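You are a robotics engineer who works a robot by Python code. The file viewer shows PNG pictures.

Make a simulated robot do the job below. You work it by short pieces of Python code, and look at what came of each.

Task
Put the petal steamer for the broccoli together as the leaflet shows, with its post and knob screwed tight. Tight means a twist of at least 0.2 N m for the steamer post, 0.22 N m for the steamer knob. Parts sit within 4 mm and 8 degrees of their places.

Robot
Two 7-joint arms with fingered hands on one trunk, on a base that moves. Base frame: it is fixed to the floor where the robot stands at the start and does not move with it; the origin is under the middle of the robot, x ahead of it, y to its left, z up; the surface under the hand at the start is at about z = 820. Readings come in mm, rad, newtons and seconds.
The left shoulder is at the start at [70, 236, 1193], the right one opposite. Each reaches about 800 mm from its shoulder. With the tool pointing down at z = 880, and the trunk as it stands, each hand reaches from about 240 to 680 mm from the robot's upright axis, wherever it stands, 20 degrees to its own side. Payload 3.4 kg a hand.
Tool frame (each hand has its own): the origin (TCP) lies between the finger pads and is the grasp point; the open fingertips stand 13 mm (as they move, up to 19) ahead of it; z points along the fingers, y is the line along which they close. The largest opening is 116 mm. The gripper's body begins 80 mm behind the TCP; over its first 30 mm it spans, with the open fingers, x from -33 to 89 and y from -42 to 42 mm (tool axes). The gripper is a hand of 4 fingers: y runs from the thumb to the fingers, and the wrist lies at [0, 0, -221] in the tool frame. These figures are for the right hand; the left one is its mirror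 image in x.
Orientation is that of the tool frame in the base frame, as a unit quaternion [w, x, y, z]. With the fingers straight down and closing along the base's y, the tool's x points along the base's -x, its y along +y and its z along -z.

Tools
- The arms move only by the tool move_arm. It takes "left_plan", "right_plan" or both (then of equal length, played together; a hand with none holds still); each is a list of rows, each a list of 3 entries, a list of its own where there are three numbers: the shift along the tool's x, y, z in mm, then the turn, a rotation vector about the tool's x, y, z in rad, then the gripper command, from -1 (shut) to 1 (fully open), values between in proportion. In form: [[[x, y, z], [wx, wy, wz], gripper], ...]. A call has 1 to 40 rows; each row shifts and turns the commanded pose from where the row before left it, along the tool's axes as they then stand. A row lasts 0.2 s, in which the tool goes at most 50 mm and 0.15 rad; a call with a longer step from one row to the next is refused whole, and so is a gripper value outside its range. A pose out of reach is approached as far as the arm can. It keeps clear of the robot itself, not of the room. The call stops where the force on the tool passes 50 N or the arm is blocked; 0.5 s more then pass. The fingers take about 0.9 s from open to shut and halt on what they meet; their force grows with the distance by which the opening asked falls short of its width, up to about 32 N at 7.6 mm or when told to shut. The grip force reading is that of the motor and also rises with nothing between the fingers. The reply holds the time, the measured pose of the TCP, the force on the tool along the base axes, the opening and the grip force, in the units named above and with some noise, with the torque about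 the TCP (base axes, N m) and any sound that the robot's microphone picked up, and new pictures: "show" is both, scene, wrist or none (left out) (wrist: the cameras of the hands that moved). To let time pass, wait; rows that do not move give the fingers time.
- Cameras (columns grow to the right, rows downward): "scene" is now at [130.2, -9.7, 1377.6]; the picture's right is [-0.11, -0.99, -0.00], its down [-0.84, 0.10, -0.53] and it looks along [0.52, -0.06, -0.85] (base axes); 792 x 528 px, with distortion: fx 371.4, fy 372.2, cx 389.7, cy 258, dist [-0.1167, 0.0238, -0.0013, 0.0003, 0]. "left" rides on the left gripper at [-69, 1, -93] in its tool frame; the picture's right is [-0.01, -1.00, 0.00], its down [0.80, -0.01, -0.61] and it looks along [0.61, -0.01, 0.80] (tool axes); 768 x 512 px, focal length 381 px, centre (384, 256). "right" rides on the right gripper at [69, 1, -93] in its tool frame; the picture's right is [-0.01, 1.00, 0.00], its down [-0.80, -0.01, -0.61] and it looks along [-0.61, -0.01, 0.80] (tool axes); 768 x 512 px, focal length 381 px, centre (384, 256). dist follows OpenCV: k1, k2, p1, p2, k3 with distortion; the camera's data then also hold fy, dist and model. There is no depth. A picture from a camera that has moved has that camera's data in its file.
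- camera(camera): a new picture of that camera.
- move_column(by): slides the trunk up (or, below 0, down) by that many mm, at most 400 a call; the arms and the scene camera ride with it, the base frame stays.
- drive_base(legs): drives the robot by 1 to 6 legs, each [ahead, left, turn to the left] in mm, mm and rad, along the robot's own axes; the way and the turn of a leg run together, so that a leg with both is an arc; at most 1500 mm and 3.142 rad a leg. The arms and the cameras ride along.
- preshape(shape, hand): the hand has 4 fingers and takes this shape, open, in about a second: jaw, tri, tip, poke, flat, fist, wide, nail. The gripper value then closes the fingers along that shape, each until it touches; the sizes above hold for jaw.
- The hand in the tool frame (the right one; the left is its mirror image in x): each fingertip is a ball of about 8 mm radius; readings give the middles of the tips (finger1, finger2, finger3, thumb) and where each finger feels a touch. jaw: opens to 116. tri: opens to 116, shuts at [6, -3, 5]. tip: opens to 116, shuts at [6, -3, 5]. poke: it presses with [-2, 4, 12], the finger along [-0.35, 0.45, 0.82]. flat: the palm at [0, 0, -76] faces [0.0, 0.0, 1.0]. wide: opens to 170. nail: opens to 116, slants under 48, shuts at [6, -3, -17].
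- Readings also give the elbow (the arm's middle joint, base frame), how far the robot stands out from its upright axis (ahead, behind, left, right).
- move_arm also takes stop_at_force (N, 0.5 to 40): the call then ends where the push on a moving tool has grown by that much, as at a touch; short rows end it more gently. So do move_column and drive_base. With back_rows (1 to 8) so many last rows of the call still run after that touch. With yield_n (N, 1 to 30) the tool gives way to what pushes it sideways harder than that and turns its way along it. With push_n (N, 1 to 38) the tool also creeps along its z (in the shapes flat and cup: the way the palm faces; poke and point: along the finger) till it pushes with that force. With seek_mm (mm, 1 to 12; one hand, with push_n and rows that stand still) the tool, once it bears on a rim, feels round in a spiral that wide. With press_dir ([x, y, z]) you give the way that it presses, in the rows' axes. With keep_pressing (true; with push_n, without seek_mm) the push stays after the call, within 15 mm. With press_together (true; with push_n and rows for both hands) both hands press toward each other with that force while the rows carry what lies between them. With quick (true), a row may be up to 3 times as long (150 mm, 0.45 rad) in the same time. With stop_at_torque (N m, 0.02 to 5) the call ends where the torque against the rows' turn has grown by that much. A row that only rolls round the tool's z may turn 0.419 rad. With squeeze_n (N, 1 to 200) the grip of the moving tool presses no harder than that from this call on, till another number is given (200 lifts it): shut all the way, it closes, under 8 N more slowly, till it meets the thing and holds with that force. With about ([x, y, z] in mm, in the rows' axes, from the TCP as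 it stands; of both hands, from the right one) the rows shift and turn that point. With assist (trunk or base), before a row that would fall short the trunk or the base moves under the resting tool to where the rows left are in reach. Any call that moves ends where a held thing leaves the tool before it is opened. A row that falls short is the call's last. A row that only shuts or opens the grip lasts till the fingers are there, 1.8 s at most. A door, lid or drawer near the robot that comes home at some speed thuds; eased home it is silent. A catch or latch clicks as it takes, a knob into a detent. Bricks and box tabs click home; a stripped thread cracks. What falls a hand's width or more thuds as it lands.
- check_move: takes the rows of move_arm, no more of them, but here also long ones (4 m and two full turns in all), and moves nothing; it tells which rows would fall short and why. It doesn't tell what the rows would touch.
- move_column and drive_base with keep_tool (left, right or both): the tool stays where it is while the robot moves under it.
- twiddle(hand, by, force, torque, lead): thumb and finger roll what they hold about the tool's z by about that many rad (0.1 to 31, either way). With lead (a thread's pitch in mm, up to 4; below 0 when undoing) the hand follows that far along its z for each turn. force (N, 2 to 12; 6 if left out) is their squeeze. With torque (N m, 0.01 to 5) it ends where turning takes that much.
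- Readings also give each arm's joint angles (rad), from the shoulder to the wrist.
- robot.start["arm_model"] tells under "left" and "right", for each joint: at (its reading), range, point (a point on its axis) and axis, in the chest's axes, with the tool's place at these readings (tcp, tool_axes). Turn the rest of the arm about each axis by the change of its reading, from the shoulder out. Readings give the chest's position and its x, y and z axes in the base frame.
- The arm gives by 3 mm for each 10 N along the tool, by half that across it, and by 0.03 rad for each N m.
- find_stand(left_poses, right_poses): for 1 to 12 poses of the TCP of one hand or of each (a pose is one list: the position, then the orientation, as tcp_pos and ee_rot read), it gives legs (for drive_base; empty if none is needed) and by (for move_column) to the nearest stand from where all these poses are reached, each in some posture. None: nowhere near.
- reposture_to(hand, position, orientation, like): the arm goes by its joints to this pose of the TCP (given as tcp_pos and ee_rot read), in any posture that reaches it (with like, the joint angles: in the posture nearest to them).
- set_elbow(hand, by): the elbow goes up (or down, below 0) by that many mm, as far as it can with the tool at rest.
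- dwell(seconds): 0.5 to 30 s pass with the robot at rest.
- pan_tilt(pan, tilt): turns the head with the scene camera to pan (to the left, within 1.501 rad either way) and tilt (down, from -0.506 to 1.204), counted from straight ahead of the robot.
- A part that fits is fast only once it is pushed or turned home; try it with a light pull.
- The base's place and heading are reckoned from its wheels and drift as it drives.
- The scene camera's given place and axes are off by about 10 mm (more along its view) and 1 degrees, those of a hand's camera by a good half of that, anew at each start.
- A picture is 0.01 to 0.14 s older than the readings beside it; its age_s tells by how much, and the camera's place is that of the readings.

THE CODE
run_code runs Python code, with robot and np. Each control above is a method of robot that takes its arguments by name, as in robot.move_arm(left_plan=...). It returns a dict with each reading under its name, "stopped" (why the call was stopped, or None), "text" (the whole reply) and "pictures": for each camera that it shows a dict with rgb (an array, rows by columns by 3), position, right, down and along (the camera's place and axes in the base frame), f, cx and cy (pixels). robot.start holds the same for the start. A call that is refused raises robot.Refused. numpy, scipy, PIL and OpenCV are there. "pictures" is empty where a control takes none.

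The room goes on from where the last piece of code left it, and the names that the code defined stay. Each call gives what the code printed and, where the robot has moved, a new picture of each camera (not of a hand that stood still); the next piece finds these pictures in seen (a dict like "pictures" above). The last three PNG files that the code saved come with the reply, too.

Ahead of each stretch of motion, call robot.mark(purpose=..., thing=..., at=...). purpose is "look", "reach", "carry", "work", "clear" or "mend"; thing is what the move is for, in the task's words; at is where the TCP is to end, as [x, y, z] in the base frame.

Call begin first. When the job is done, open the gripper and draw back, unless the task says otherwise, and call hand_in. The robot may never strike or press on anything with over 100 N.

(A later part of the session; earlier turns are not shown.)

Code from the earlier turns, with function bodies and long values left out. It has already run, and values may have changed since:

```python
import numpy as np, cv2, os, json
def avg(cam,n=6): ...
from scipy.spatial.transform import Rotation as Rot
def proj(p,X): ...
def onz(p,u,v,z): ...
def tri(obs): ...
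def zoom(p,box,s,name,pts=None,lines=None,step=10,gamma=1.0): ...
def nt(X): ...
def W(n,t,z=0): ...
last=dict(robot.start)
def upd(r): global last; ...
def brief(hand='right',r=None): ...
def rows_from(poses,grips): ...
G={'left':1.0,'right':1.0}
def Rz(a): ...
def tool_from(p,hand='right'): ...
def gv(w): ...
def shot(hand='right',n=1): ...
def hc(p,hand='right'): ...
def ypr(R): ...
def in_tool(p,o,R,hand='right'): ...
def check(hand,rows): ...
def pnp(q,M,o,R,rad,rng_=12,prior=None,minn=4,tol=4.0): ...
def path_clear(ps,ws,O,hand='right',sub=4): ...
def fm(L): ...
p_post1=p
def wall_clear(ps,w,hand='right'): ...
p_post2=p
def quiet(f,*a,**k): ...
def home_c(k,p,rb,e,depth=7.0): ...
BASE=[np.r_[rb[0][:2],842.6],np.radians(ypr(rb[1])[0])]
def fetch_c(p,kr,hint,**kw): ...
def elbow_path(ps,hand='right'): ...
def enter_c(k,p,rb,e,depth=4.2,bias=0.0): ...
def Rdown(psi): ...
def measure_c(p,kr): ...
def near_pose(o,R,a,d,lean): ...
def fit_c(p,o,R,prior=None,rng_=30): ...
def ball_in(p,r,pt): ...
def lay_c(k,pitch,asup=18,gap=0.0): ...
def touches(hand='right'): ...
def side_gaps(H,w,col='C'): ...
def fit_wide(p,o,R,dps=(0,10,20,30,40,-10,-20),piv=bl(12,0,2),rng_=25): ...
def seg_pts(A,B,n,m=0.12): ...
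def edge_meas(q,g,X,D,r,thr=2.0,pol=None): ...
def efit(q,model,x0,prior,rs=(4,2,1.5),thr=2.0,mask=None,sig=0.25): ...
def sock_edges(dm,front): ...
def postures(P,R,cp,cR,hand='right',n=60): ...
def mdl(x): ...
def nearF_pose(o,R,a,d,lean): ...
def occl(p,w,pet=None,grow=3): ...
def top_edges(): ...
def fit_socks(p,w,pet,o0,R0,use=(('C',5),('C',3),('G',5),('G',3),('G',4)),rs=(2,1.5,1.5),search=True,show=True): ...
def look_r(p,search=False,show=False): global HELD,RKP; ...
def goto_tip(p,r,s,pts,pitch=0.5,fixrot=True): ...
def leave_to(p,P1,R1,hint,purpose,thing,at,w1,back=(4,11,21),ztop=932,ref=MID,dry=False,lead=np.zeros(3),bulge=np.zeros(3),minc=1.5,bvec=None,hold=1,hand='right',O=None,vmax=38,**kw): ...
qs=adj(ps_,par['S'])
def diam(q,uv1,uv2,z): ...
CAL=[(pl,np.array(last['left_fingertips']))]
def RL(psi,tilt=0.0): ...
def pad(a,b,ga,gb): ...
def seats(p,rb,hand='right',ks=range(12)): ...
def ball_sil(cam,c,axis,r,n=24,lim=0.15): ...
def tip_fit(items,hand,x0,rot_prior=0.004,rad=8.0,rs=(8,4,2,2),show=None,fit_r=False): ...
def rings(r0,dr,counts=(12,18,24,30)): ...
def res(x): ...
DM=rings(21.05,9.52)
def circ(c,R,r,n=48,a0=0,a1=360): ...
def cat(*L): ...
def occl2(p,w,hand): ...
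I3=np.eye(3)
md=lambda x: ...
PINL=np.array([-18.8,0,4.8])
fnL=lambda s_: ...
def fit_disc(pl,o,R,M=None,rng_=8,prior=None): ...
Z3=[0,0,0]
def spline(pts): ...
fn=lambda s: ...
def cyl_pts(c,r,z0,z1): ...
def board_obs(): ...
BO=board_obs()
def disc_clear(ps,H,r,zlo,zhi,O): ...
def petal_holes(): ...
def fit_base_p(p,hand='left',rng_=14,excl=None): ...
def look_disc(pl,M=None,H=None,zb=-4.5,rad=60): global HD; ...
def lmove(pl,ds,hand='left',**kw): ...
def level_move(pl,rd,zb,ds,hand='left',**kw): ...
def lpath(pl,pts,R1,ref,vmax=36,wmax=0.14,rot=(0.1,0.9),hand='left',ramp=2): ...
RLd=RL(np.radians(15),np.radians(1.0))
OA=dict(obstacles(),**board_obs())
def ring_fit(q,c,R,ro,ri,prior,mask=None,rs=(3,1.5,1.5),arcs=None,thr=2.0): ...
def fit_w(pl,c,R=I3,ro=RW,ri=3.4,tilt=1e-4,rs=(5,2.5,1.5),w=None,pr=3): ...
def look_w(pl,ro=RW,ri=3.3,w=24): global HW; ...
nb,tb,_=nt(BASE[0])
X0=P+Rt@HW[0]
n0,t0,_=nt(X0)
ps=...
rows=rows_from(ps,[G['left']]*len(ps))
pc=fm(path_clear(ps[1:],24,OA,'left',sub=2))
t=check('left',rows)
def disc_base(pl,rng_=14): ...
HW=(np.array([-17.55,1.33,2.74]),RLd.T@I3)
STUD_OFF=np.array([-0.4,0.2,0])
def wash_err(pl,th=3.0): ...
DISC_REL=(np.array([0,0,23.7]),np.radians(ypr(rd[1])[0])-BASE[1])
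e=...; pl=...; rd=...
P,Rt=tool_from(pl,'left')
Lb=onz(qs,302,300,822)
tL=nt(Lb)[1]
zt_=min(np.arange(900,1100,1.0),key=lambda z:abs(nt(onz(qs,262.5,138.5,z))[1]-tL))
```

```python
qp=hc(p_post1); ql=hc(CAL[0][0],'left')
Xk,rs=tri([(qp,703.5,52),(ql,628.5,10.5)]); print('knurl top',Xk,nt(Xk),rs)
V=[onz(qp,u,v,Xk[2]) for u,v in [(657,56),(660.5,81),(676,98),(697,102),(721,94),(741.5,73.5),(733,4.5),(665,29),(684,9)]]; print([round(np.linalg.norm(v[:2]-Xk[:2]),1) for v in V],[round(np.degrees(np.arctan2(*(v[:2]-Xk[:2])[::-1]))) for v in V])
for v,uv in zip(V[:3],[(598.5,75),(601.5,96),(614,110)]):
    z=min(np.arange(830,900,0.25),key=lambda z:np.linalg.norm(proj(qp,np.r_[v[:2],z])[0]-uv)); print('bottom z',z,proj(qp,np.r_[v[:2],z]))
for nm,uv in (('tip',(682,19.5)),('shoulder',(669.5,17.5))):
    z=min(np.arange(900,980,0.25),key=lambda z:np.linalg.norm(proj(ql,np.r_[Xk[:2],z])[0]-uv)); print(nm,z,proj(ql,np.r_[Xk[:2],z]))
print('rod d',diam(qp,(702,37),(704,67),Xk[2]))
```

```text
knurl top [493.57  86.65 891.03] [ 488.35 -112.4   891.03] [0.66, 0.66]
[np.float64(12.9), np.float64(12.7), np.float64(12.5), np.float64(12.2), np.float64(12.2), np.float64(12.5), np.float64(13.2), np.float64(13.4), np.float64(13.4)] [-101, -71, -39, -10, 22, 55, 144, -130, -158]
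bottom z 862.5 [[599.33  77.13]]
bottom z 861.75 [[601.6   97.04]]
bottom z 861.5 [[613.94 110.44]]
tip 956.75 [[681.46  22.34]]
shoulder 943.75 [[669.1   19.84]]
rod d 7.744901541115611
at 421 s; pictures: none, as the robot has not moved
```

```python
pl=lmove(pl,[[0,0.2,-4],[0,0,-3.5],[0,0,-2.5]],stop_at_force=2); rd,e=wash_err(pl)
POST=Xk+[0,0,-1.0]; BO['post']=np.r_[cyl_pts(POST,13,845,891),cyl_pts(POST,4,891,957)]; OA['post']=BO['post']
BO['leaf']=np.array([W(547+0.4*(z-822),t,z) for z in range(822,1090,15) for t in range(-134,120,15)]); OA['leaf']=BO['leaf']
P,Rt=tool_from(pl,'left'); X0=P+Rt@PINL; nb,tb,_=nt(X0); np_,tp_,_=nt(POST); RLp=RL(np.radians(15),0.0)
ps=lpath(pl,[X0+[0,0,20],W(nb-4,tb+8,935),W(nb-30,tb+60,972),W(np_+8,tp_-30,978),W(np_,tp_-2,962),W(np_,tp_,935),W(np_,tp_,904)],RLp,PINL,vmax=32)
ws=[33]*3+[44]*(len(ps)-6)+[36]*2; rows=[[Z3,Z3,gv(33)]]+rows_from(ps,[gv(w) for w in ws]); pc=fm(path_clear(ps,ws,OA,'left',sub=3)); t=check('left',rows); print(len(rows),pc,t)
if 'fall short' not in t and pc[0][0]>3 and e[2]<14.5:
    robot.mark(purpose="reach",thing="steamer post",at=(ps[-1][0]-[0,0,21]).round(1).tolist()); G['left']=gv(36)
    upd(robot.move_arm(left_plan=rows)); brief('left'); shot('left'); pl=shot('left',n=3)
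```

```text
t 422.0 stop None P [614.9, -38.0, 885.7] F [-0.5, 0.0, 0.2] T [0.03, 0.01, 0.04] open 17.2 gf 2.9
   q [1.131, 0.012, -1.669, 1.028, -1.897, 1.278, -0.613] chest [170.6, -192.2, 1326.4] ['left_touch: [[-18.6, 11.8, 4.7], -, -, [-18.3, -10.3, 5.9]]']
bottom - disc top [-0.13 -0.49 12.59] 53
13 [(7.4, 'P8', 'f3.nail', 0.0), (8.1, 'P6', 'f2.nail', 0.0), (9.6, 'post', 'th.tip', 12.0), (12.4, 'stud', 'f1.tip', 0.0), (18.8, 'sock', 'f3.nail', 0.0)] every row is in reach
left fingertips at the last pose, as now bent (base frame): [[490.0, 104.0, 904.0], [454.0, 91.0, 906.0], [461.0, 65.0, 905.0], [498.0, 72.0, 904.0]]
t 426.6 stop None P [474.4, 80.7, 912.1] F [-0.4, 0.3, 1.3] T [0.01, -0.02, -0.01] open 35.6 gf 0.1
   q [1.141, 0.74, -1.707, 1.897, -2.023, 1.283, -0.456] chest [169.6, -190.2, 1326.9] []
at 427 s; pictures: scene, left
```

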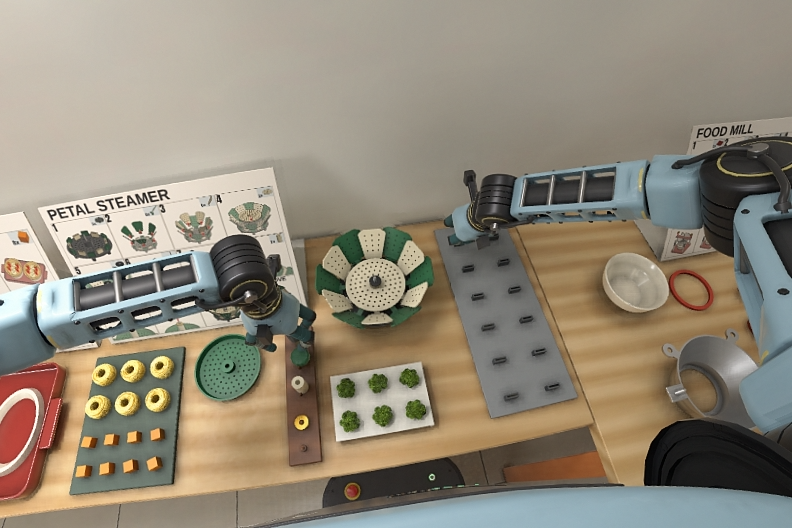

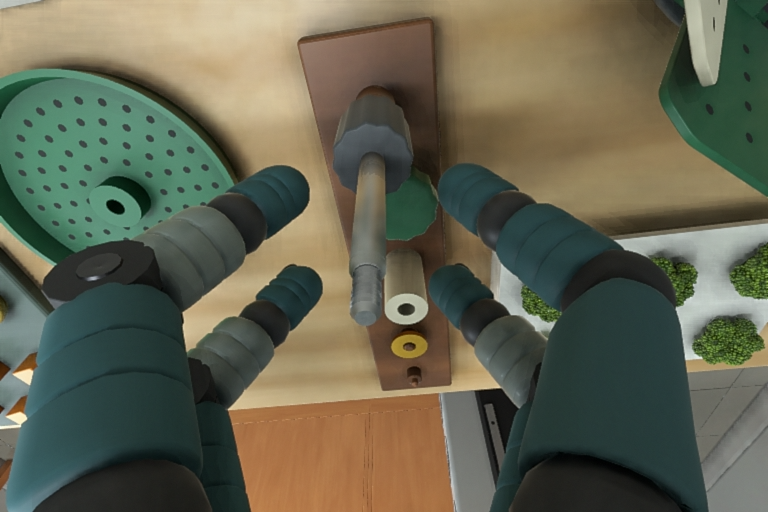

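```python
p_postL=pl; q=hc(pl,'left')
L=[proj(q,circ(POST+[0,0,z],I3,r)[0]) for z,r in ((-29.3,13),(0,13),(0,4),(52.7,4),(65.7,2.2))]
zoom(pl,(305,70,445,340),5,'a.png',lines=[np.r_[l,l[:1]] for l in L],gamma=0.7); zoom(pl,(305,70,445,340),5,'b.png',gamma=0.7)
```

```text
at 427 s; pictures: a.png, b.png
```

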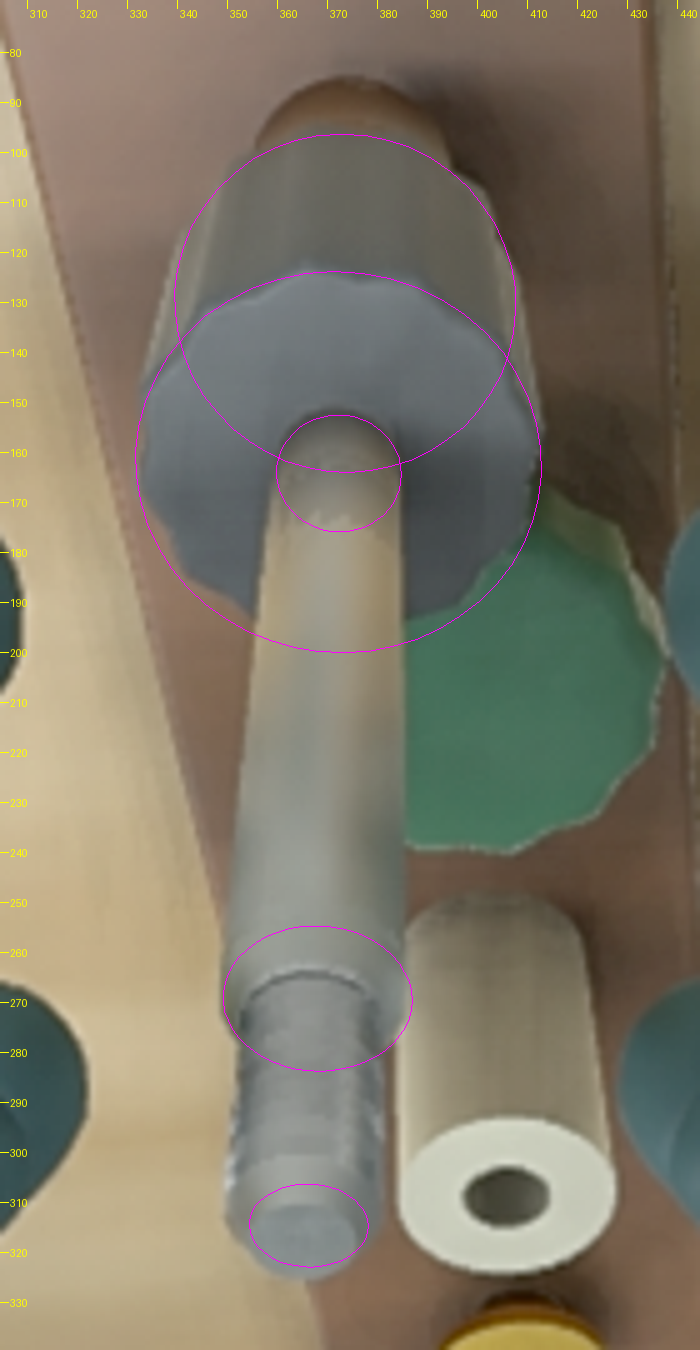

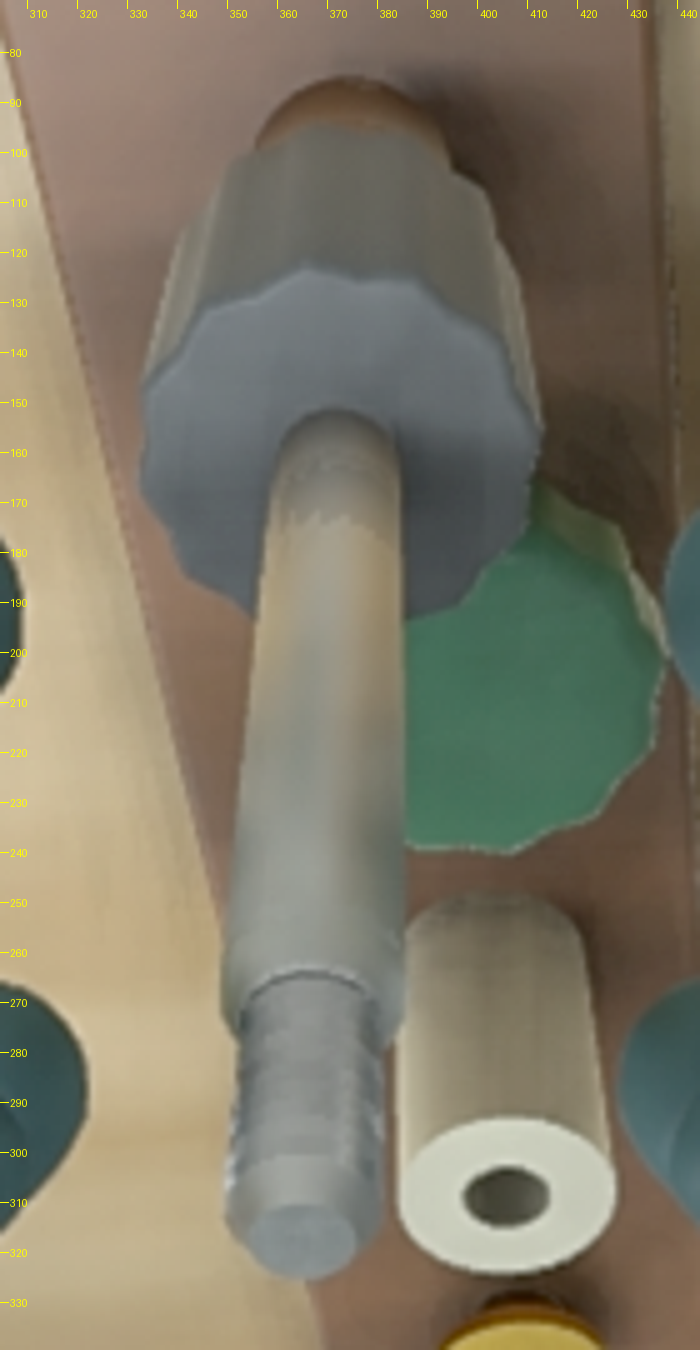

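```python
def star(c,R,ro,ri,spin,n=12,per=2):
    a=spin+np.arange(2*n+1)*np.pi/n; r=np.where(np.arange(2*n+1)%2==0,ro,ri); V=c+np.c_[r*np.cos(a),r*np.sin(a),0*a]@R.T
    return cat(*[seg_pts(V[i],V[i+1],per,m=0.3) for i in range(2*n)])
def cyl_sil(cam,c,R,r,z0,z1,n):
    ax=R[:,2]; v=cam-c; v=v-ax*(v@ax); D=np.linalg.norm(v); v/=D; s=np.cross(ax,v); L=[]
    for sg in (-1,1):
        off=r*(v*r/D+sg*s*np.sqrt(1-r*r/D/D)); L.append(seg_pts(c+off+ax*z0,c+off+ax*z1,n,m=0.05))
    return cat(*L)
def post_model(cam,c,R,spin,dm):
    ro,ri,L,h1,h2,rr=dm; v=R.T@(cam-c); az=np.degrees(np.arctan2(v[1],v[0])); ax=R[:,2]
    return cat(star(c,R,ro,ri,spin),star(c-L*ax,R,ro,ri,spin),circ(c,R,rr,9,az-60,az+60),cyl_sil(cam,c,R,rr,3,h1-2,14),circ(c+h1*ax,R,3.0,9,az-55,az+55),circ(c+h2*ax,R,2.0,16))
def post_vis(q,c,R,spin,dm):
    X,D=post_model(q['position'],c,R,spin,dm); v=R.T@(q['position']-c); v=v[:2]/np.linalg.norm(v[:2]); x=(X-c)@R; cs=(x[:,:2]@v)/np.maximum(np.linalg.norm(x[:,:2],axis=1),1e-6); vis=np.ones(len(X),bool)
    vis[:48]=cs[:48]>-0.85; vis[48:96]=cs[48:96]>0.45; return vis
def fit_post(pl,c,R,spin,dm,free=False,w=None,tilt=0.03,pr=2.0,rs=(4,2,1.5),show=None):
    q=hc(pl,'left'); mk=occl2(pl,(G['left']+1)*58 if w is None else w,'left'); vis=post_vis(q,c,R,spin,dm)
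    def md(x):
        X,D=post_model(q['position'],c+x[:3],Rot.from_rotvec([x[3],x[4],0]).as_matrix()@R,spin+x[5],dm+x[6:]); return X[vis],D[vis]
    x,n_,rms,uv=efit(q,md,np.zeros(12),np.r_[[pr]*3,tilt,tilt,0.1,([1e-3,.4,1,1.5,1.5,.1] if free else [1e-4]*6)],rs=rs,mask=mk,thr=1.5)
    if show: zoom(pl,show,4,'a.png',gamma=0.7,pts=proj(q,md(x)[0]))
    return c+x[:3],Rot.from_rotvec([x[3],x[4],0]).as_matrix()@R,spin+x[5],dm+x[6:],n_,rms
Xv=onz(q,366,122.5,POST[2]); sp0=np.arctan2(*(Xv-POST)[1::-1])
fp=fit_post(pl,POST,I3,sp0,np.array([13,12.3,29.5,53.3,66.3,4.0]),free=True,tilt=0.003,show=(305,70,445,340)); print(fp[0],np.degrees(fp[1][:2,2]),fp[2:]); PDM=fp[3]
P,Rt=tool_from(pl,'left'); print('knurl top in tool',Rt.T@(fp[0]-P))
```

```text
[493.84  86.84 889.64] [-0.44 -0.01] (np.float64(0.38878237602446786), array([13.  , 12.1 , 31.68, 54.59, 66.7 ,  4.02]), 116, 0.4323515263742184)
knurl top in tool [-20.27   0.5   20.63]
at 427 s; pictures: a.png
```

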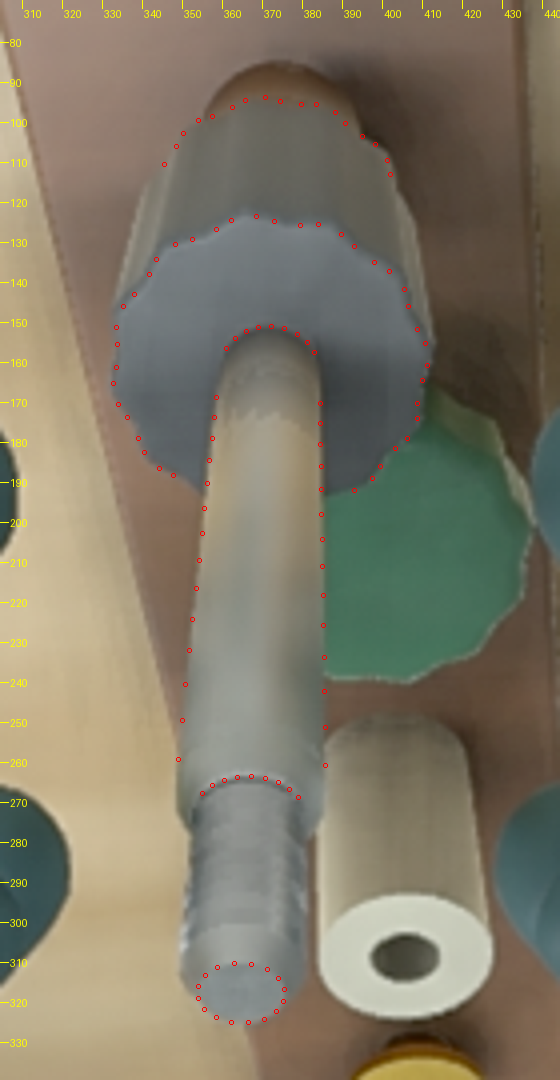

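```python
PDM=np.array([13,12.1,31.0,54.4,66.6,4.0]); d=fp[0]+[0,0,-7]-(P+Rt@PINL); robot.mark(purpose="reach",thing="steamer post",at=(P+d).round(1).tolist())
pl=lmove(pl,[d*[.6,.6,.3],d*[.4,.4,.4],d*[0,0,.3]]); fp=fit_post(pl,fp[0],I3,fp[2],PDM,tilt=0.004,rs=(8,4,2,1.5)); P,Rt=tool_from(pl,'left'); x_=Rt.T@(fp[0]-P); print('knurl top in tool',x_,fp[4:])
if abs(x_[0]+18.8)>1.2 or not(-4.5<x_[2]<-0.5):
    pl=lmove(pl,[Rt@(x_-[-18.8,0,-2.2])*0.85]); fp=fit_post(pl,fp[0],I3,fp[2],PDM,tilt=0.004,rs=(8,4,2,1.5)); P,Rt=tool_from(pl,'left'); x_=Rt.T@(fp[0]-P); print('knurl top in tool',x_,fp[4:])
if abs(x_[0]+18.8)<1.6 and -5<x_[2]<0:
    G['left']=gv(16); upd(robot.move_arm(left_plan=[[Z3,Z3,G['left']]]*2,squeeze_n=10)); brief('left'); pl=shot('left',n=2)
    fp=fit_post(pl,fp[0],I3,fp[2],PDM,w=24,rs=(6,3,1.5),show=(290,110,460,450)); P,Rt=tool_from(pl,'left'); print('knurl top in tool',Rt.T@(fp[0]-P),np.degrees(fp[1][:2,2]),fp[4:],last['left_fingertips'])
```

```text
t 427.6 stop None P [476.7, 82.9, 887.2] F [0.3, -0.8, -0.5] T [-0.03, 0.04, -0.03] open 35.6 gf 0.1
   q [1.105, 0.71, -1.723, 1.826, -2.049, 1.237, -0.476] chest [169.6, -190.3, 1326.9] []
knurl top in tool [-17.23   0.13  -3.02] (116, 0.4886938065019583)
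t 428.3 stop None P [476.0, 82.3, 888.3] F [0.5, -0.2, 0.4] T [0.0, -0.02, 0.02] open 35.6 gf 0.0
   q [1.105, 0.714, -1.724, 1.833, -2.053, 1.237, -0.471] chest [169.7, -190.3, 1326.9] []
knurl top in tool [-18.08   0.26  -4.06] (115, 0.48518566884107234)
t 429.7 stop None P [475.9, 82.3, 888.2] F [0.4, -0.4, -0.2] T [-0.01, 0.03, -0.04] open 19.6 gf 9.9
   q [1.105, 0.714, -1.724, 1.833, -2.053, 1.237, -0.471] chest [169.7, -190.2, 1326.9] ['left_touch: [[-18.3, 13.0, 4.0], -, -, [-19.0, -12.1, 3.6]]']
knurl top in tool [-18.52   0.03  -4.08] [-1.25  0.24] (105, 0.3941686358658625) [[-18.9, 18.4, 3.8], [19.2, 5.0, -0.6], [19.2, -8.2, 0.8], [-18.7, -18.5, 3.6]]
at 430 s; pictures: scene, left, a.png
```

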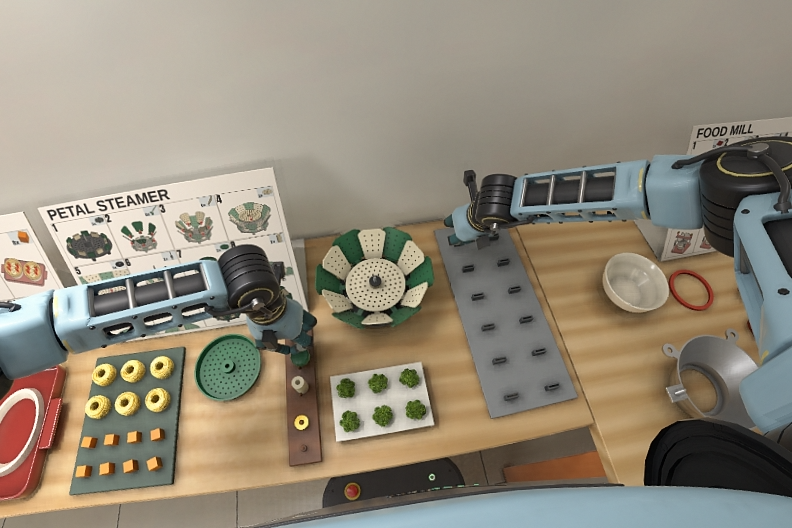

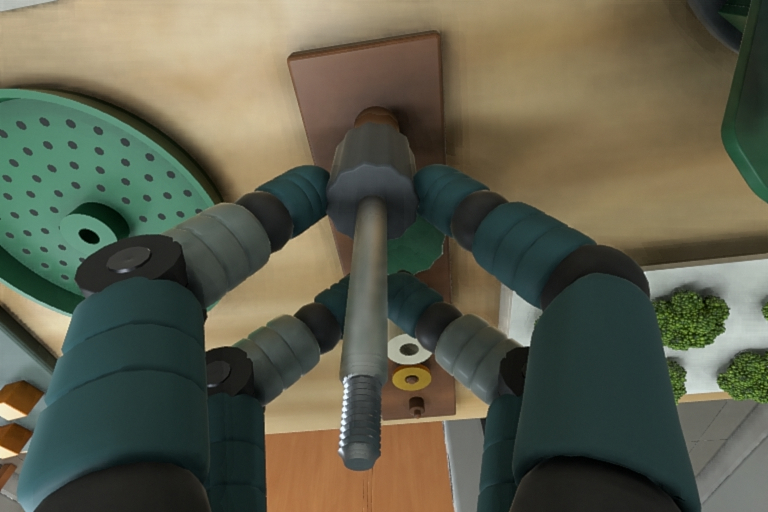

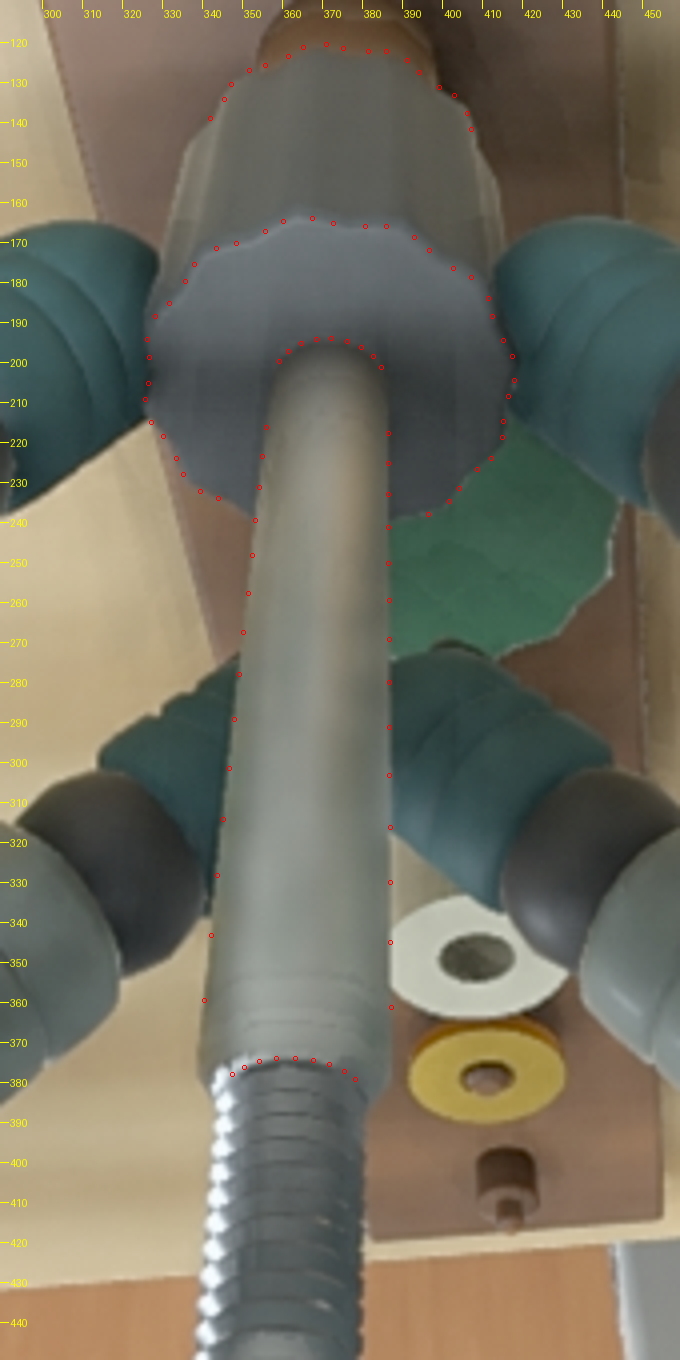

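```python
import inspect
print(list(OA.keys()), {k:np.array(v).shape for k,v in OA.items()})
pl=shot('left',2)
from PIL import Image
Image.fromarray(pl['rgb'].astype(np.uint8)).save('a.png')
sc=robot.camera(camera='scene')['pictures']['scene']; Image.fromarray(sc['rgb']).save('b.png')
brief('left'); print(last['text'])
```

```text
['P4', 'P2', 'P0', 'P10', 'P8', 'P6', 'P5', 'P3', 'P1', 'P11', 'P9', 'P7', 'sock', 'stud', 'post', 'knob', 'spacer', 'yellow', 'dark', 'tray', 'broc', 'leaf'] {'P4': (1105, 3), 'P2': (1105, 3), 'P0': (1105, 3), 'P10': (1105, 3), 'P8': (1105, 3), 'P6': (1105, 3), 'P5': (942, 3), 'P3': (942, 3), 'P1': (942, 3), 'P11': (942, 3), 'P9': (942, 3), 'P7': (942, 3), 'sock': (504, 3), 'stud': (40, 3), 'post': (216, 3), 'knob': (36, 3), 'spacer': (72, 3), 'yellow': (24, 3), 'dark': (24, 3), 'tray': (36, 3), 'broc': (96, 3), 'leaf': (306, 3)}
t 429.7 stop None P [475.86872151811775, 82.14588035403807, 886.5890746720775] F [0.4, -0.4, -0.2] T [-0.01, 0.03, -0.04] open 19.6 gf 9.9
   q [1.105, 0.714, -1.724, 1.833, -2.053, 1.237, -0.471] chest [169.7, -190.2, 1326.9] ['left_touch: [[-18.3, 13.0, 4.0], -, -, [-19.0, -12.1, 3.6]]']
t: 429.7
left_tcp_pos: [475.9, 82.3, 888.2]
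left_ee_rot: [-0.002, -0.132, 0.991, -0.002]
left_contact_force: [0.4, -0.4, -0.2]
left_mean force: [0.08, -0.32, 0.05]
left_ft_torque: [-0.01, 0.03, -0.04]
left_opening: 19.6
left_grasp_force: 9.9
left_shape: tip
left_fingertips: [[-18.9, 18.4, 3.8], [19.2, 5.0, -0.6], [19.2, -8.2, 0.8], [-18.7, -18.5, 3.6]]
left_touch: [[-18.3, 13.0, 4.0], -, -, [-19.0, -12.1, 3.6]]
left_joint angles: [1.105, 0.714, -1.724, 1.833, -2.053, 1.237, -0.471]
left_elbow: [266.1, 278.5, 1221.1]
right_tcp_pos: [780.2, -183.9, 886.0]
right_ee_rot: [-0.044, 0.954, 0.209, 0.212]
right_contact_force: [0.4, 0.3, 0.7]
right_mean force: [0.21, 0.06, 0.02]
right_ft_torque: [-0.01, -0.03, -0.03]
right_opening: 0.0
right_grasp_force: 5.0
right_shape: tip
right_fingertips: [[19.2, 6.2, 5.2], [-19.0, 6.4, 5.3], [-19.1, -4.7, 5.1], [17.4, -4.3, 4.8]]
right_joint angles: [1.396, 0.688, -2.1, 1.459, -2.169, 0.674, -0.41]
right_elbow: [580.7, -443.5, 1275.1]
left joints allow a turn about the tool's z of: [2.618, -4.014]
trunk travel left (down, up): [-833.0, 107.0]
robot x, y, heading: [168.5, -193.4, 0.394]
stands out: [607.0, 263.0, 460.0, 467.0]
chest position: [169.7, -190.2, 1326.9]
chest axes: [[0.9245, 0.3813, -0.003], [-0.3813, 0.9245, 0.0002], [0.0028, 0.001, 1.0]]
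head pan, tilt: [-0.152, 0.998]
at 430 s; pictures: a.png, b.png
```

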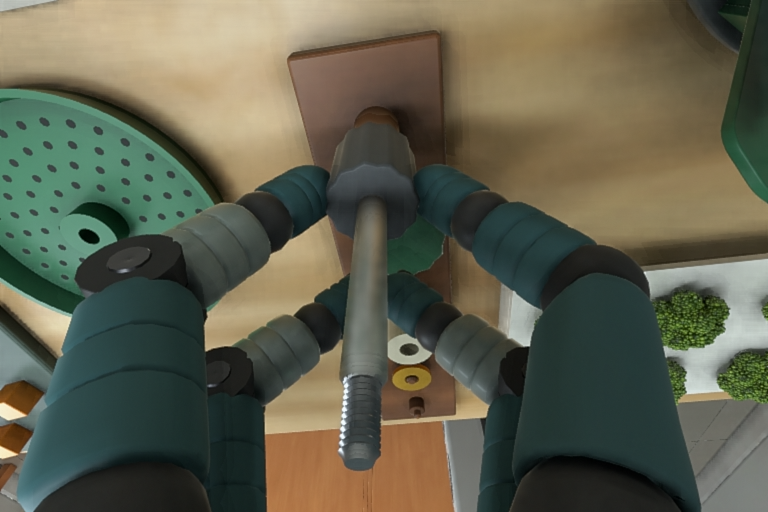

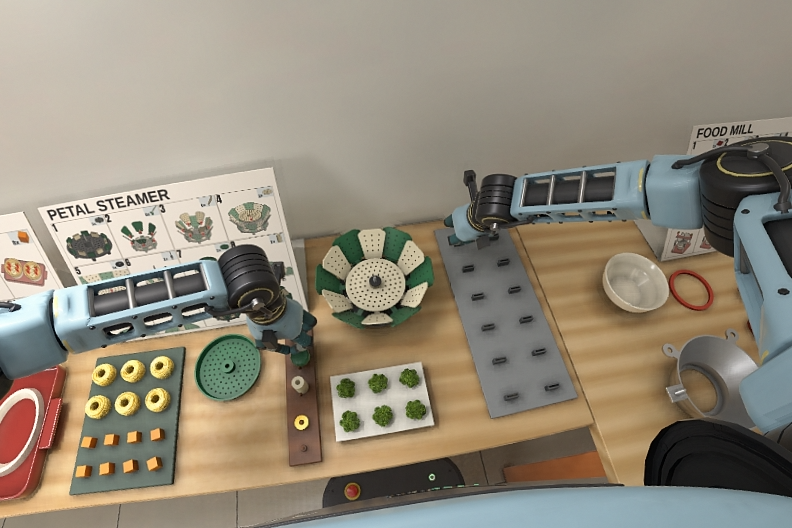

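```python
fp=fit_post(pl,fp[0],fp[1],fp[2],PDM,w=24); print(fp)
HP=in_tool(pl,fp[0],fp[1],'left'); print(HP)
refb=HP[0]-31*HP[1][:,2]; print('bottom in tool',refb)
P0,R0=tool_from(pl,'left'); b0=P0+R0@refb; print(b0)
stud=BASE[0]+[0,0,50.8]; print(stud)
O=dict(OA); O.pop('post'); O.pop('dark')
for psi in (15,0,-20,-40):
    R1=RL(np.radians(psi))
    d=stud-b0; d[2]=0
    pts=[b0+[0,0,18],b0+[0,0,38],b0+0.1*d+[0,0,62],b0+0.4*d+[0,0,72],b0+0.75*d+[0,0,66],stud+[0,0,14]]
    ps=lpath(pl,pts,R1,refb,vmax=30,rot=(0.25,0.9))
    rows=rows_from(ps,[G['left']]*len(ps))
    print(psi,len(rows),check('left',rows)[:300])
    print(path_clear(ps,24,O,'left'),disc_clear(ps,(refb,),13,0,31,O),wall_clear(ps,24,'left'))
print([np.round(P+R@refb-b0,1) for P,R in ps])
```

```text
(array([493.75,  86.98, 890.62]), array([[ 1.  ,  0.  , -0.02],
       [ 0.  ,  1.  ,  0.  ],
       [ 0.02, -0.  ,  1.  ]]), np.float64(0.3910665030007808), array([13. , 12.1, 31. , 54.4, 66.6,  4. ]), 106, 0.42400711914393935)
(array([-18.52,   0.03,  -4.08]), array([[-0.97, -0.26,  0.02],
       [-0.26,  0.97,  0.01],
       [-0.02, -0.  , -1.  ]]))
bottom in tool [-19.22  -0.14  26.92]
[494.43  86.86 859.62]
[631.75 -32.92 892.71]
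15 10 every row is in reach
left fingertips at the last pose, as now bent (base frame): [[627.0, -14.0, 930.0], [594.0, -37.0, 934.0], [597.0, -49.0, 933.0], [636.0, -49.0, 930.0]]
[(np.float64(15.6), 'knob', 'f3.nail', np.float64(0.0)), (np.float64(28.9), 'P5', 'f2.nail', np.float64(6.8)), (np.float64(29.5), 'P6', 'f2.nail', np.float64(6.8)), (np.float64(30.9), 'spacer', 'f3.tip', np.float64(0.0)), (np.float64(32.8), 'stud', 'th.tip', np.float64(10.0))] [(6.7, 'knob', 0), (15.8, 'stud', 10), (19.7, 'P5', 6), (25.9, 'P6', 5.3), (31.7, 'P4', 5.3), (55.9, 'leaf', 0)] 95.4
0 10 every row is in reach
left fingertips at the last pose, as now bent (base frame): [[632.0, -13.0, 930.0], [594.0, -26.0, 934.0], [594.0, -39.0, 933.0], [632.0, -49.0, 930.0]]
[(np.float64(15.6), 'knob', 'f3.nail', np.float64(0.0)), (np.float64(26.8), 'P5', 'f2.nail', np.float64(7.2)), (np.float64(30.8), 'P6', 'f3.nail', np.float64(6.2)), (np.float64(30.9), 'spacer', 'f3.tip', np.float64(0.0)), (np.float64(32.4), 'stud', 'f1.tip', np.float64(10.0))] [(6.7, 'knob', 0), (15.8, 'stud', 10), (19.7, 'P5', 6), (25.9, 'P6', 5.3), (31.7, 'P4', 5.3), (55.9, 'leaf', 0)] 93.9
-20 11 every row is in reach
left fingertips at the last pose, as now bent (base frame): [[638.0, -14.0, 930.0], [598.0, -14.0, 934.0], [593.0, -26.0, 933.0], [626.0, -48.0, 930.0]]
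[(np.float64(15.6), 'knob', 'f3.nail', np.float64(0.0)), (np.float64(26.5), 'P5', 'f2.nail', np.float64(8.2)), (np.float64(29.9), 'P6', 'f3.nail', np.float64(7.2)), (np.float64(30.9), 'spacer', 'f3.tip', np.float64(0.0)), (np.float64(31.8), 'stud', 'f1.tip', np.float64(11.0))] [(6.7, 'knob', 0), (15.8, 'stud', 11), (19.5, 'P5', 6.7), (26.1, 'P6', 5.7), (31.8, 'P4', 5.7), (55.9, 'leaf', 0)] 99.7
-40 13 every row is in reach
left fingertips at the last pose, as now bent (base frame): [[643.0, -18.0, 930.0], [606.0, -3.0, 934.0], [598.0, -13.0, 933.0], [620.0, -45.0, 930.0]]
[(np.float64(15.6), 'knob', 'f3.nail', np.float64(0.0)), (np.float64(27.5), 'P5', 'f2.nail', np.float64(10.0)), (np.float64(29.2), 'P6', 'f3.nail', np.float64(9.2)), (np.float64(30.9), 'spacer', 'f3.tip', np.float64(0.0)), (np.float64(31.5), 'stud', 'f1.tip', np.float64(13.0))] [(6.7, 'knob', 0), (15.8, 'stud', 13), (19.7, 'P5', 8), (26.2, 'P6', 6.7), (31.9, 'P4', 6.7), (55.9, 'leaf', 0)] 113.8
[array([0., 0., 0.]), array([0. , 0. , 9.4]), array([ 0. ,  0. , 28.1]), array([ 6. , -5.2, 54. ]), array([ 24.7, -21.6,  66.8]), array([ 40.2, -35.1,  70.7]), array([ 52.5, -45.8,  72. ]), array([ 63.3, -55.2,  71.8]), array([ 74. , -64.6,  70.9]), array([ 85.5, -74.6,  69.3]), array([ 99.1, -86.5,  66.8]), array([ 118.5, -103.3,   59.9]), array([ 131.2, -114.4,   51.7]), array([ 137.3, -119.8,   47.1])]
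at 430 s; pictures: scene
```

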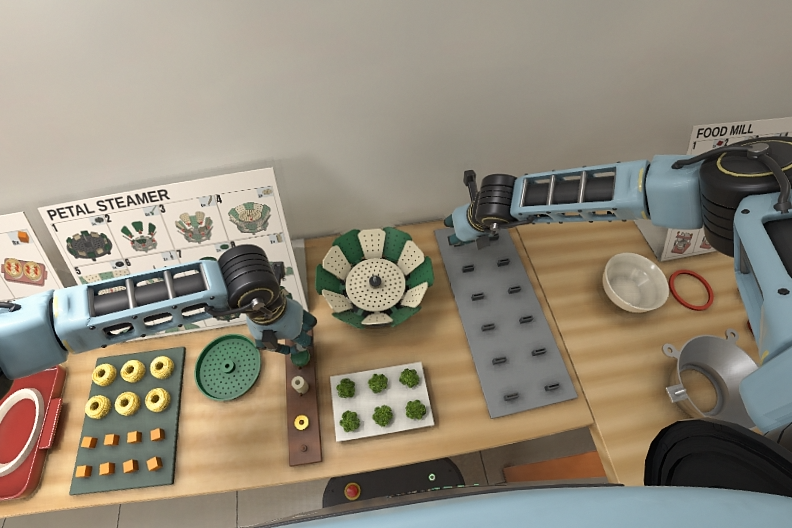

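```python
R1=Rot.from_rotvec(np.cross(fp[1][:,2],[0,0,1.])).as_matrix()@R0
pts=[b0+[0,0,18],b0+[0,0,38],b0+0.1*d+[0,0,62],b0+0.4*d+[0,0,72],b0+0.75*d+[0,0,66],stud+[0,0,12]]
ps=lpath(pl,pts,R1,refb,vmax=24,rot=(0.3,0.9),ramp=3)
rows=rows_from(ps,[G['left']]*len(ps)); print(len(rows))
robot.mark(purpose='carry',thing='steamer post',at=ps[-1][0].tolist())
upd(robot.move_arm(left_plan=rows)); brief('left'); shot('left'); pl=shot('left',3)
P,Rt=tool_from(pl,'left')
fp=fit_post(pl,P+Rt@HP[0],Rt@HP[1],fp[2],PDM,w=24,show=(280,90,480,290)); print(fp,in_tool(pl,fp[0],fp[1],'left'))
r_=disc_base(pl); print(r_)
```

```text
14
t 433.1 stop None P [613.3, -36.3, 932.3] F [0.8, 0.2, 0.4] T [0.0, 0.04, 0.03] open 18.6 gf 9.9
   q [1.216, 0.079, -1.635, 1.187, -1.859, 1.375, -0.55] chest [170.5, -190.4, 1324.9] ['left_touch: [[-17.7, 12.0, 3.9], -, -, [-19.3, -13.3, 4.3]]', 'right_touch: [-, -, [-19.3, -43.7, -36.8], -]']
(array([631.13, -32.64, 936.6 ]), array([[ 1.  ,  0.  ,  0.01],
       [-0.  ,  1.  ,  0.01],
       [-0.01, -0.01,  1.  ]]), np.float64(0.3944278352192616), array([13. , 12.1, 31. , 54.4, 66.6,  4. ]), 42, 0.8343388929224462) (array([-18.83,  -0.21,  -4.75]), array([[-0.97, -0.26,  0.01],
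       [-0.26,  0.97,  0.01],
       [-0.01,  0.01, -1.  ]]))
None
at 433 s; pictures: scene, left, a.png
```

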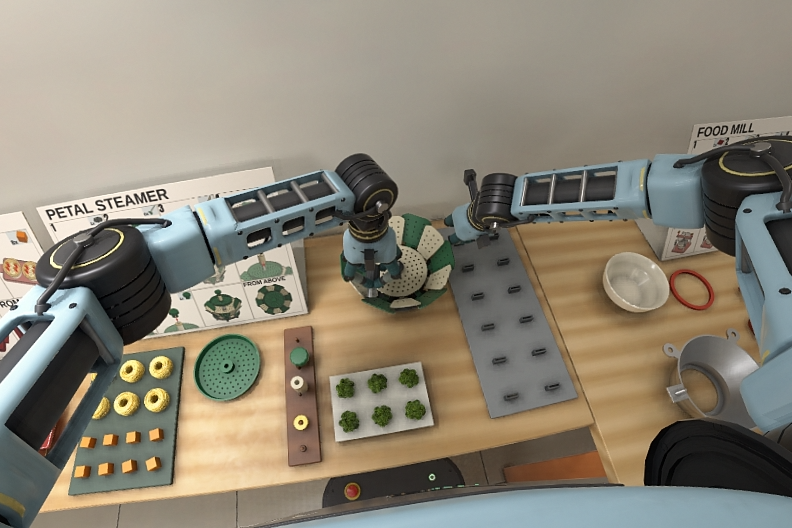

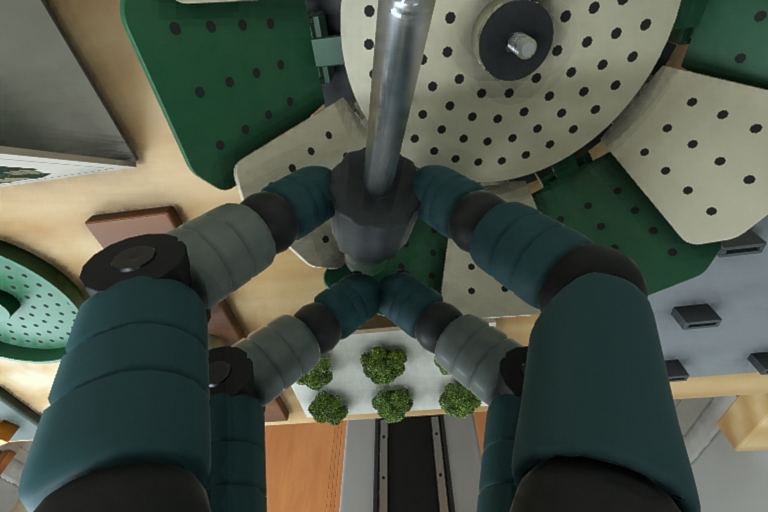

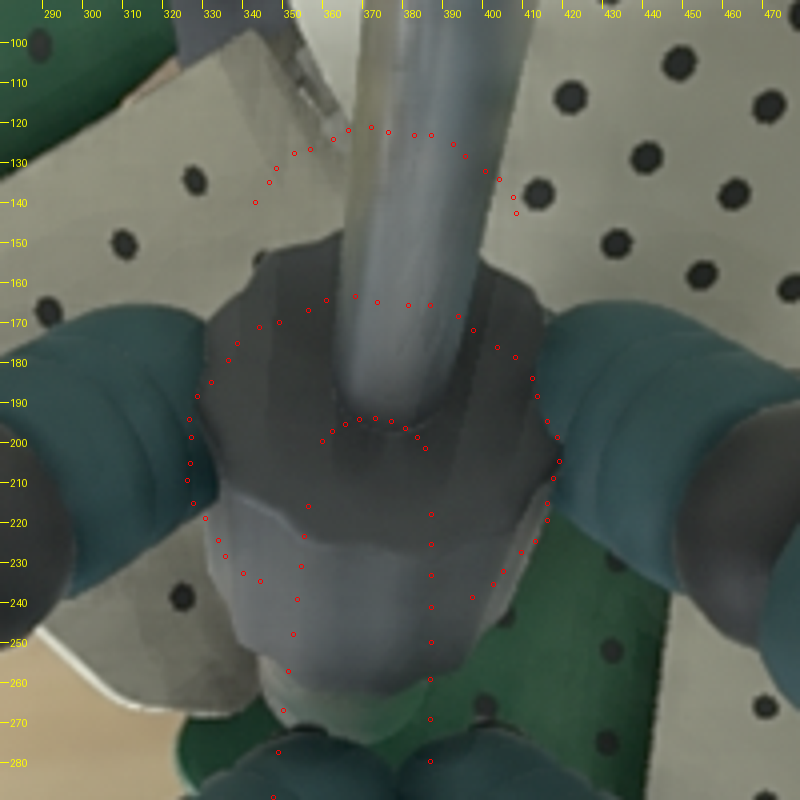

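```python
pl=shot('left',4); pr=shot('right',4); sc=avg('scene',4)
zoom(pl,(180,0,620,330),2.4,'a.png',gamma=0.7,step=20)
Image.fromarray(pr['rgb']).save('b.png')
zoom(sc,(320,190,520,330),5,'c.png',gamma=0.8)
print(last['text'])
```

```text
t: 433.1
left_tcp_pos: [613.3, -36.3, 932.3]
left_ee_rot: [-0.011, -0.131, 0.991, 0.003]
left_contact_force: [0.8, 0.2, 0.4]
left_ft_torque: [0.0, 0.04, 0.03]
left_opening: 18.6
left_grasp_force: 9.9
left_shape: tip
left_fingertips: [[-18.9, 16.9, 3.9], [19.2, 5.0, -0.6], [19.2, -8.2, 0.8], [-18.4, -17.6, 4.0]]
left_touch: [[-17.7, 12.0, 3.9], -, -, [-19.3, -13.3, 4.3]]
left_joint angles: [1.216, 0.079, -1.635, 1.187, -1.859, 1.375, -0.55]
left_elbow: [382.8, 145.4, 1228.6]
right_tcp_pos: [781.5, -185.0, 885.9]
right_ee_rot: [-0.045, 0.954, 0.209, 0.212]
right_contact_force: [-0.6, -0.4, 0.6]
right_ft_torque: [0.0, 0.05, 0.03]
right_opening: 0.0
right_grasp_force: 4.6
right_shape: tip
right_fingertips: [[19.2, 6.2, 5.2], [-19.0, 6.4, 5.3], [-19.1, -4.7, 5.1], [17.4, -4.3, 4.8]]
right_touch: [-, -, [-19.3, -43.7, -36.8], -]
right_joint angles: [1.401, 0.691, -2.098, 1.466, -2.168, 0.677, -0.41]
right_elbow: [583.8, -441.2, 1269.5]
left joints allow a turn about the tool's z of: [2.443, -3.665]
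trunk travel left (down, up): [-833.0, 107.0]
robot x, y, heading: [168.5, -193.4, 0.394]
stands out: [607.0, 263.0, 296.0, 469.0]
chest position: [170.5, -190.4, 1324.9]
chest axes: [[0.9245, 0.3813, -0.0034], [-0.3813, 0.9245, 0.0011], [0.0035, 0.0002, 1.0]]
head pan, tilt: [-0.152, 0.998]
at 433 s; pictures: a.png, b.png, c.png
```

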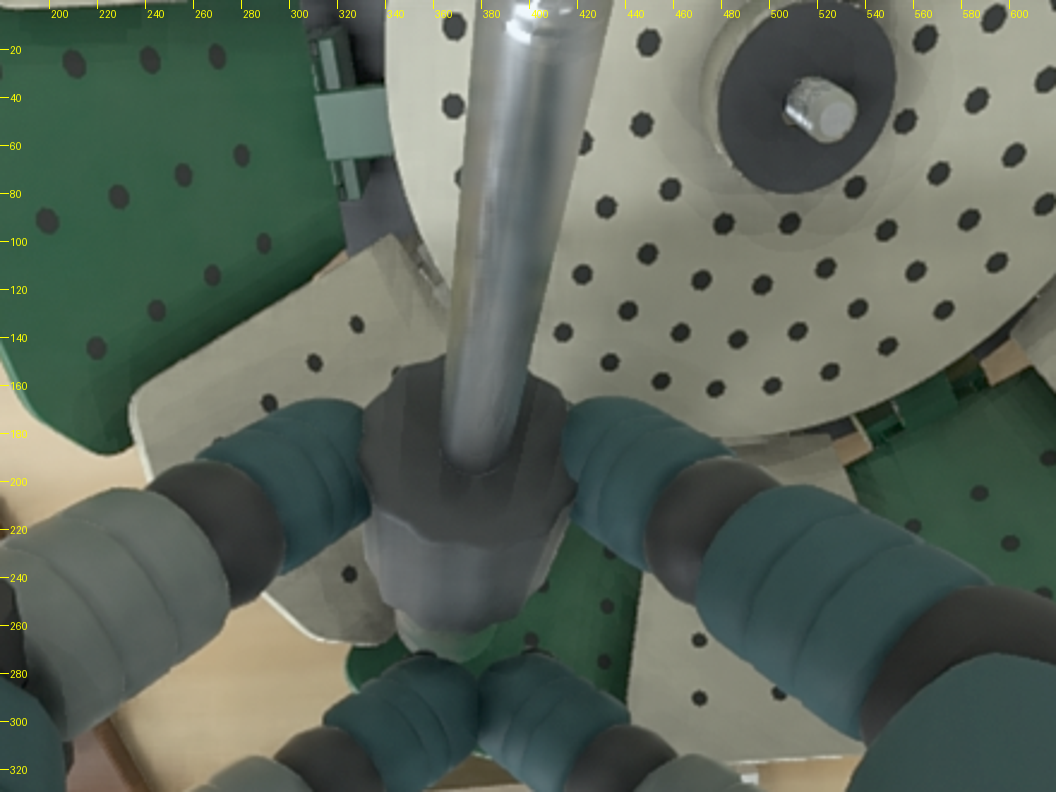

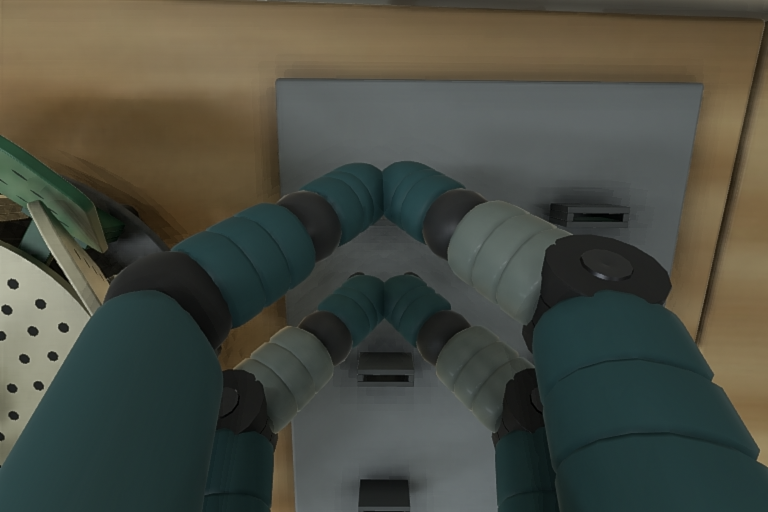

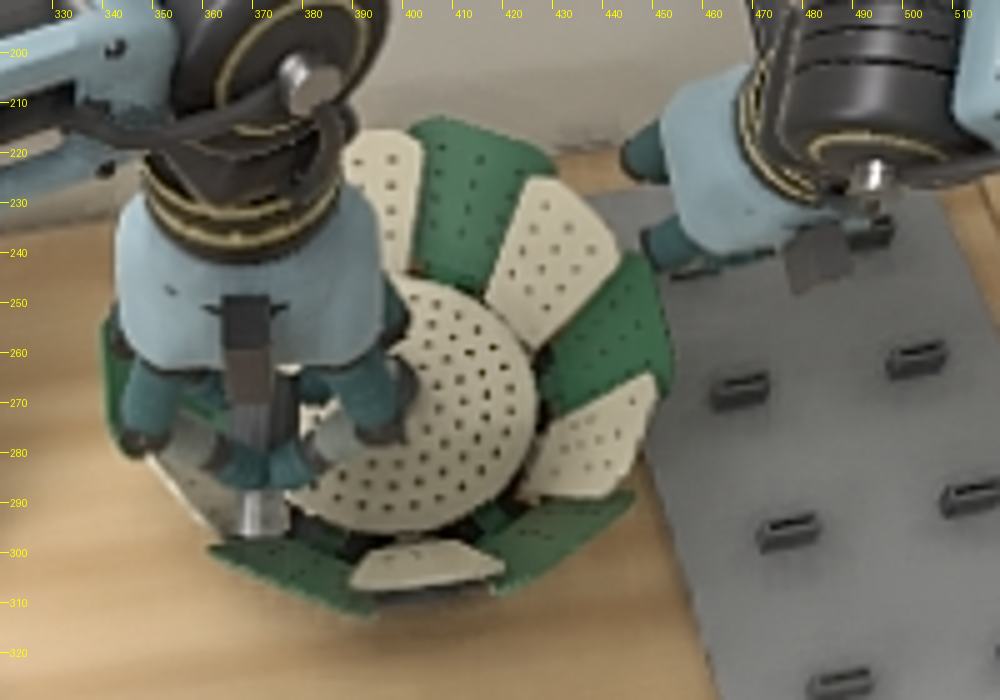

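```python
q=hc(pl,'left'); P,Rt=tool_from(pl,'left')
st=onz(q,524,45,892.7); print('stud',st,st-stud)
for dy in range(-30,31,5):
    r_=pnp(q,DM,np.r_[st[:2],865.6],Rz(BASE[1]+DISC_REL[1]+np.radians(dy)),1.6,rng_=8,tol=3.0,prior=np.array([5,5,5,.01,.01,.1]))
    if r_ is not None: print(dy,r_[0],np.degrees(np.arctan2(r_[1][1,0],r_[1][0,0])-DISC_REL[1]),r_[1][:,2],r_[2:4] if len(r_)>3 else r_[2])
```

```text
stud [673.19 -69.2  892.7 ] [ 41.43 -36.28  -0.01]
-30 [672.29 -69.9  866.79] -39.79438277547829 [-0.  0.  1.] (18, np.float64(0.037503287812019226))
-25 [672.29 -69.9  866.79] -39.79423440019451 [-0.  0.  1.] (18, np.float64(0.03750116994366168))
-20 [672.3  -69.88 866.77] -33.80229170646529 [-0.  0.  1.] (13, np.float64(0.036226413724526126))
-15 [672.29 -69.88 866.83] -24.78708562689847 [-0.  0.  1.] (10, np.float64(0.03027490665062358))
-10 [672.3  -69.88 866.77] -21.80239224843203 [-0.  0.  1.] (13, np.float64(0.03622584582914447))
0 [672.3  -69.9  866.77] -9.803883462727294 [-0.  0.  1.] (40, np.float64(0.03793313373470695))
5 [672.3  -69.9  866.77] -9.8038318676663 [-0.  0.  1.] (40, np.float64(0.037932750529252275))
15 [672.3  -69.88 866.77] 2.1975533059294348 [-0.  0.  1.] (13, np.float64(0.03622612252608826))
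20 [672.29 -69.88 866.82] 5.216336670973556 [-0.  0.  1.] (10, np.float64(0.030180607920826077))
25 [672.3  -69.88 866.77] 14.19743780021624 [-0.  0.  1.] (13, np.float64(0.03622560081791442))
30 [672.29 -69.9  866.79] 20.20562889633198 [-0.  0.  1.] (18, np.float64(0.037503287264817074))
at 433 s; pictures: none, as the robot has not moved
```

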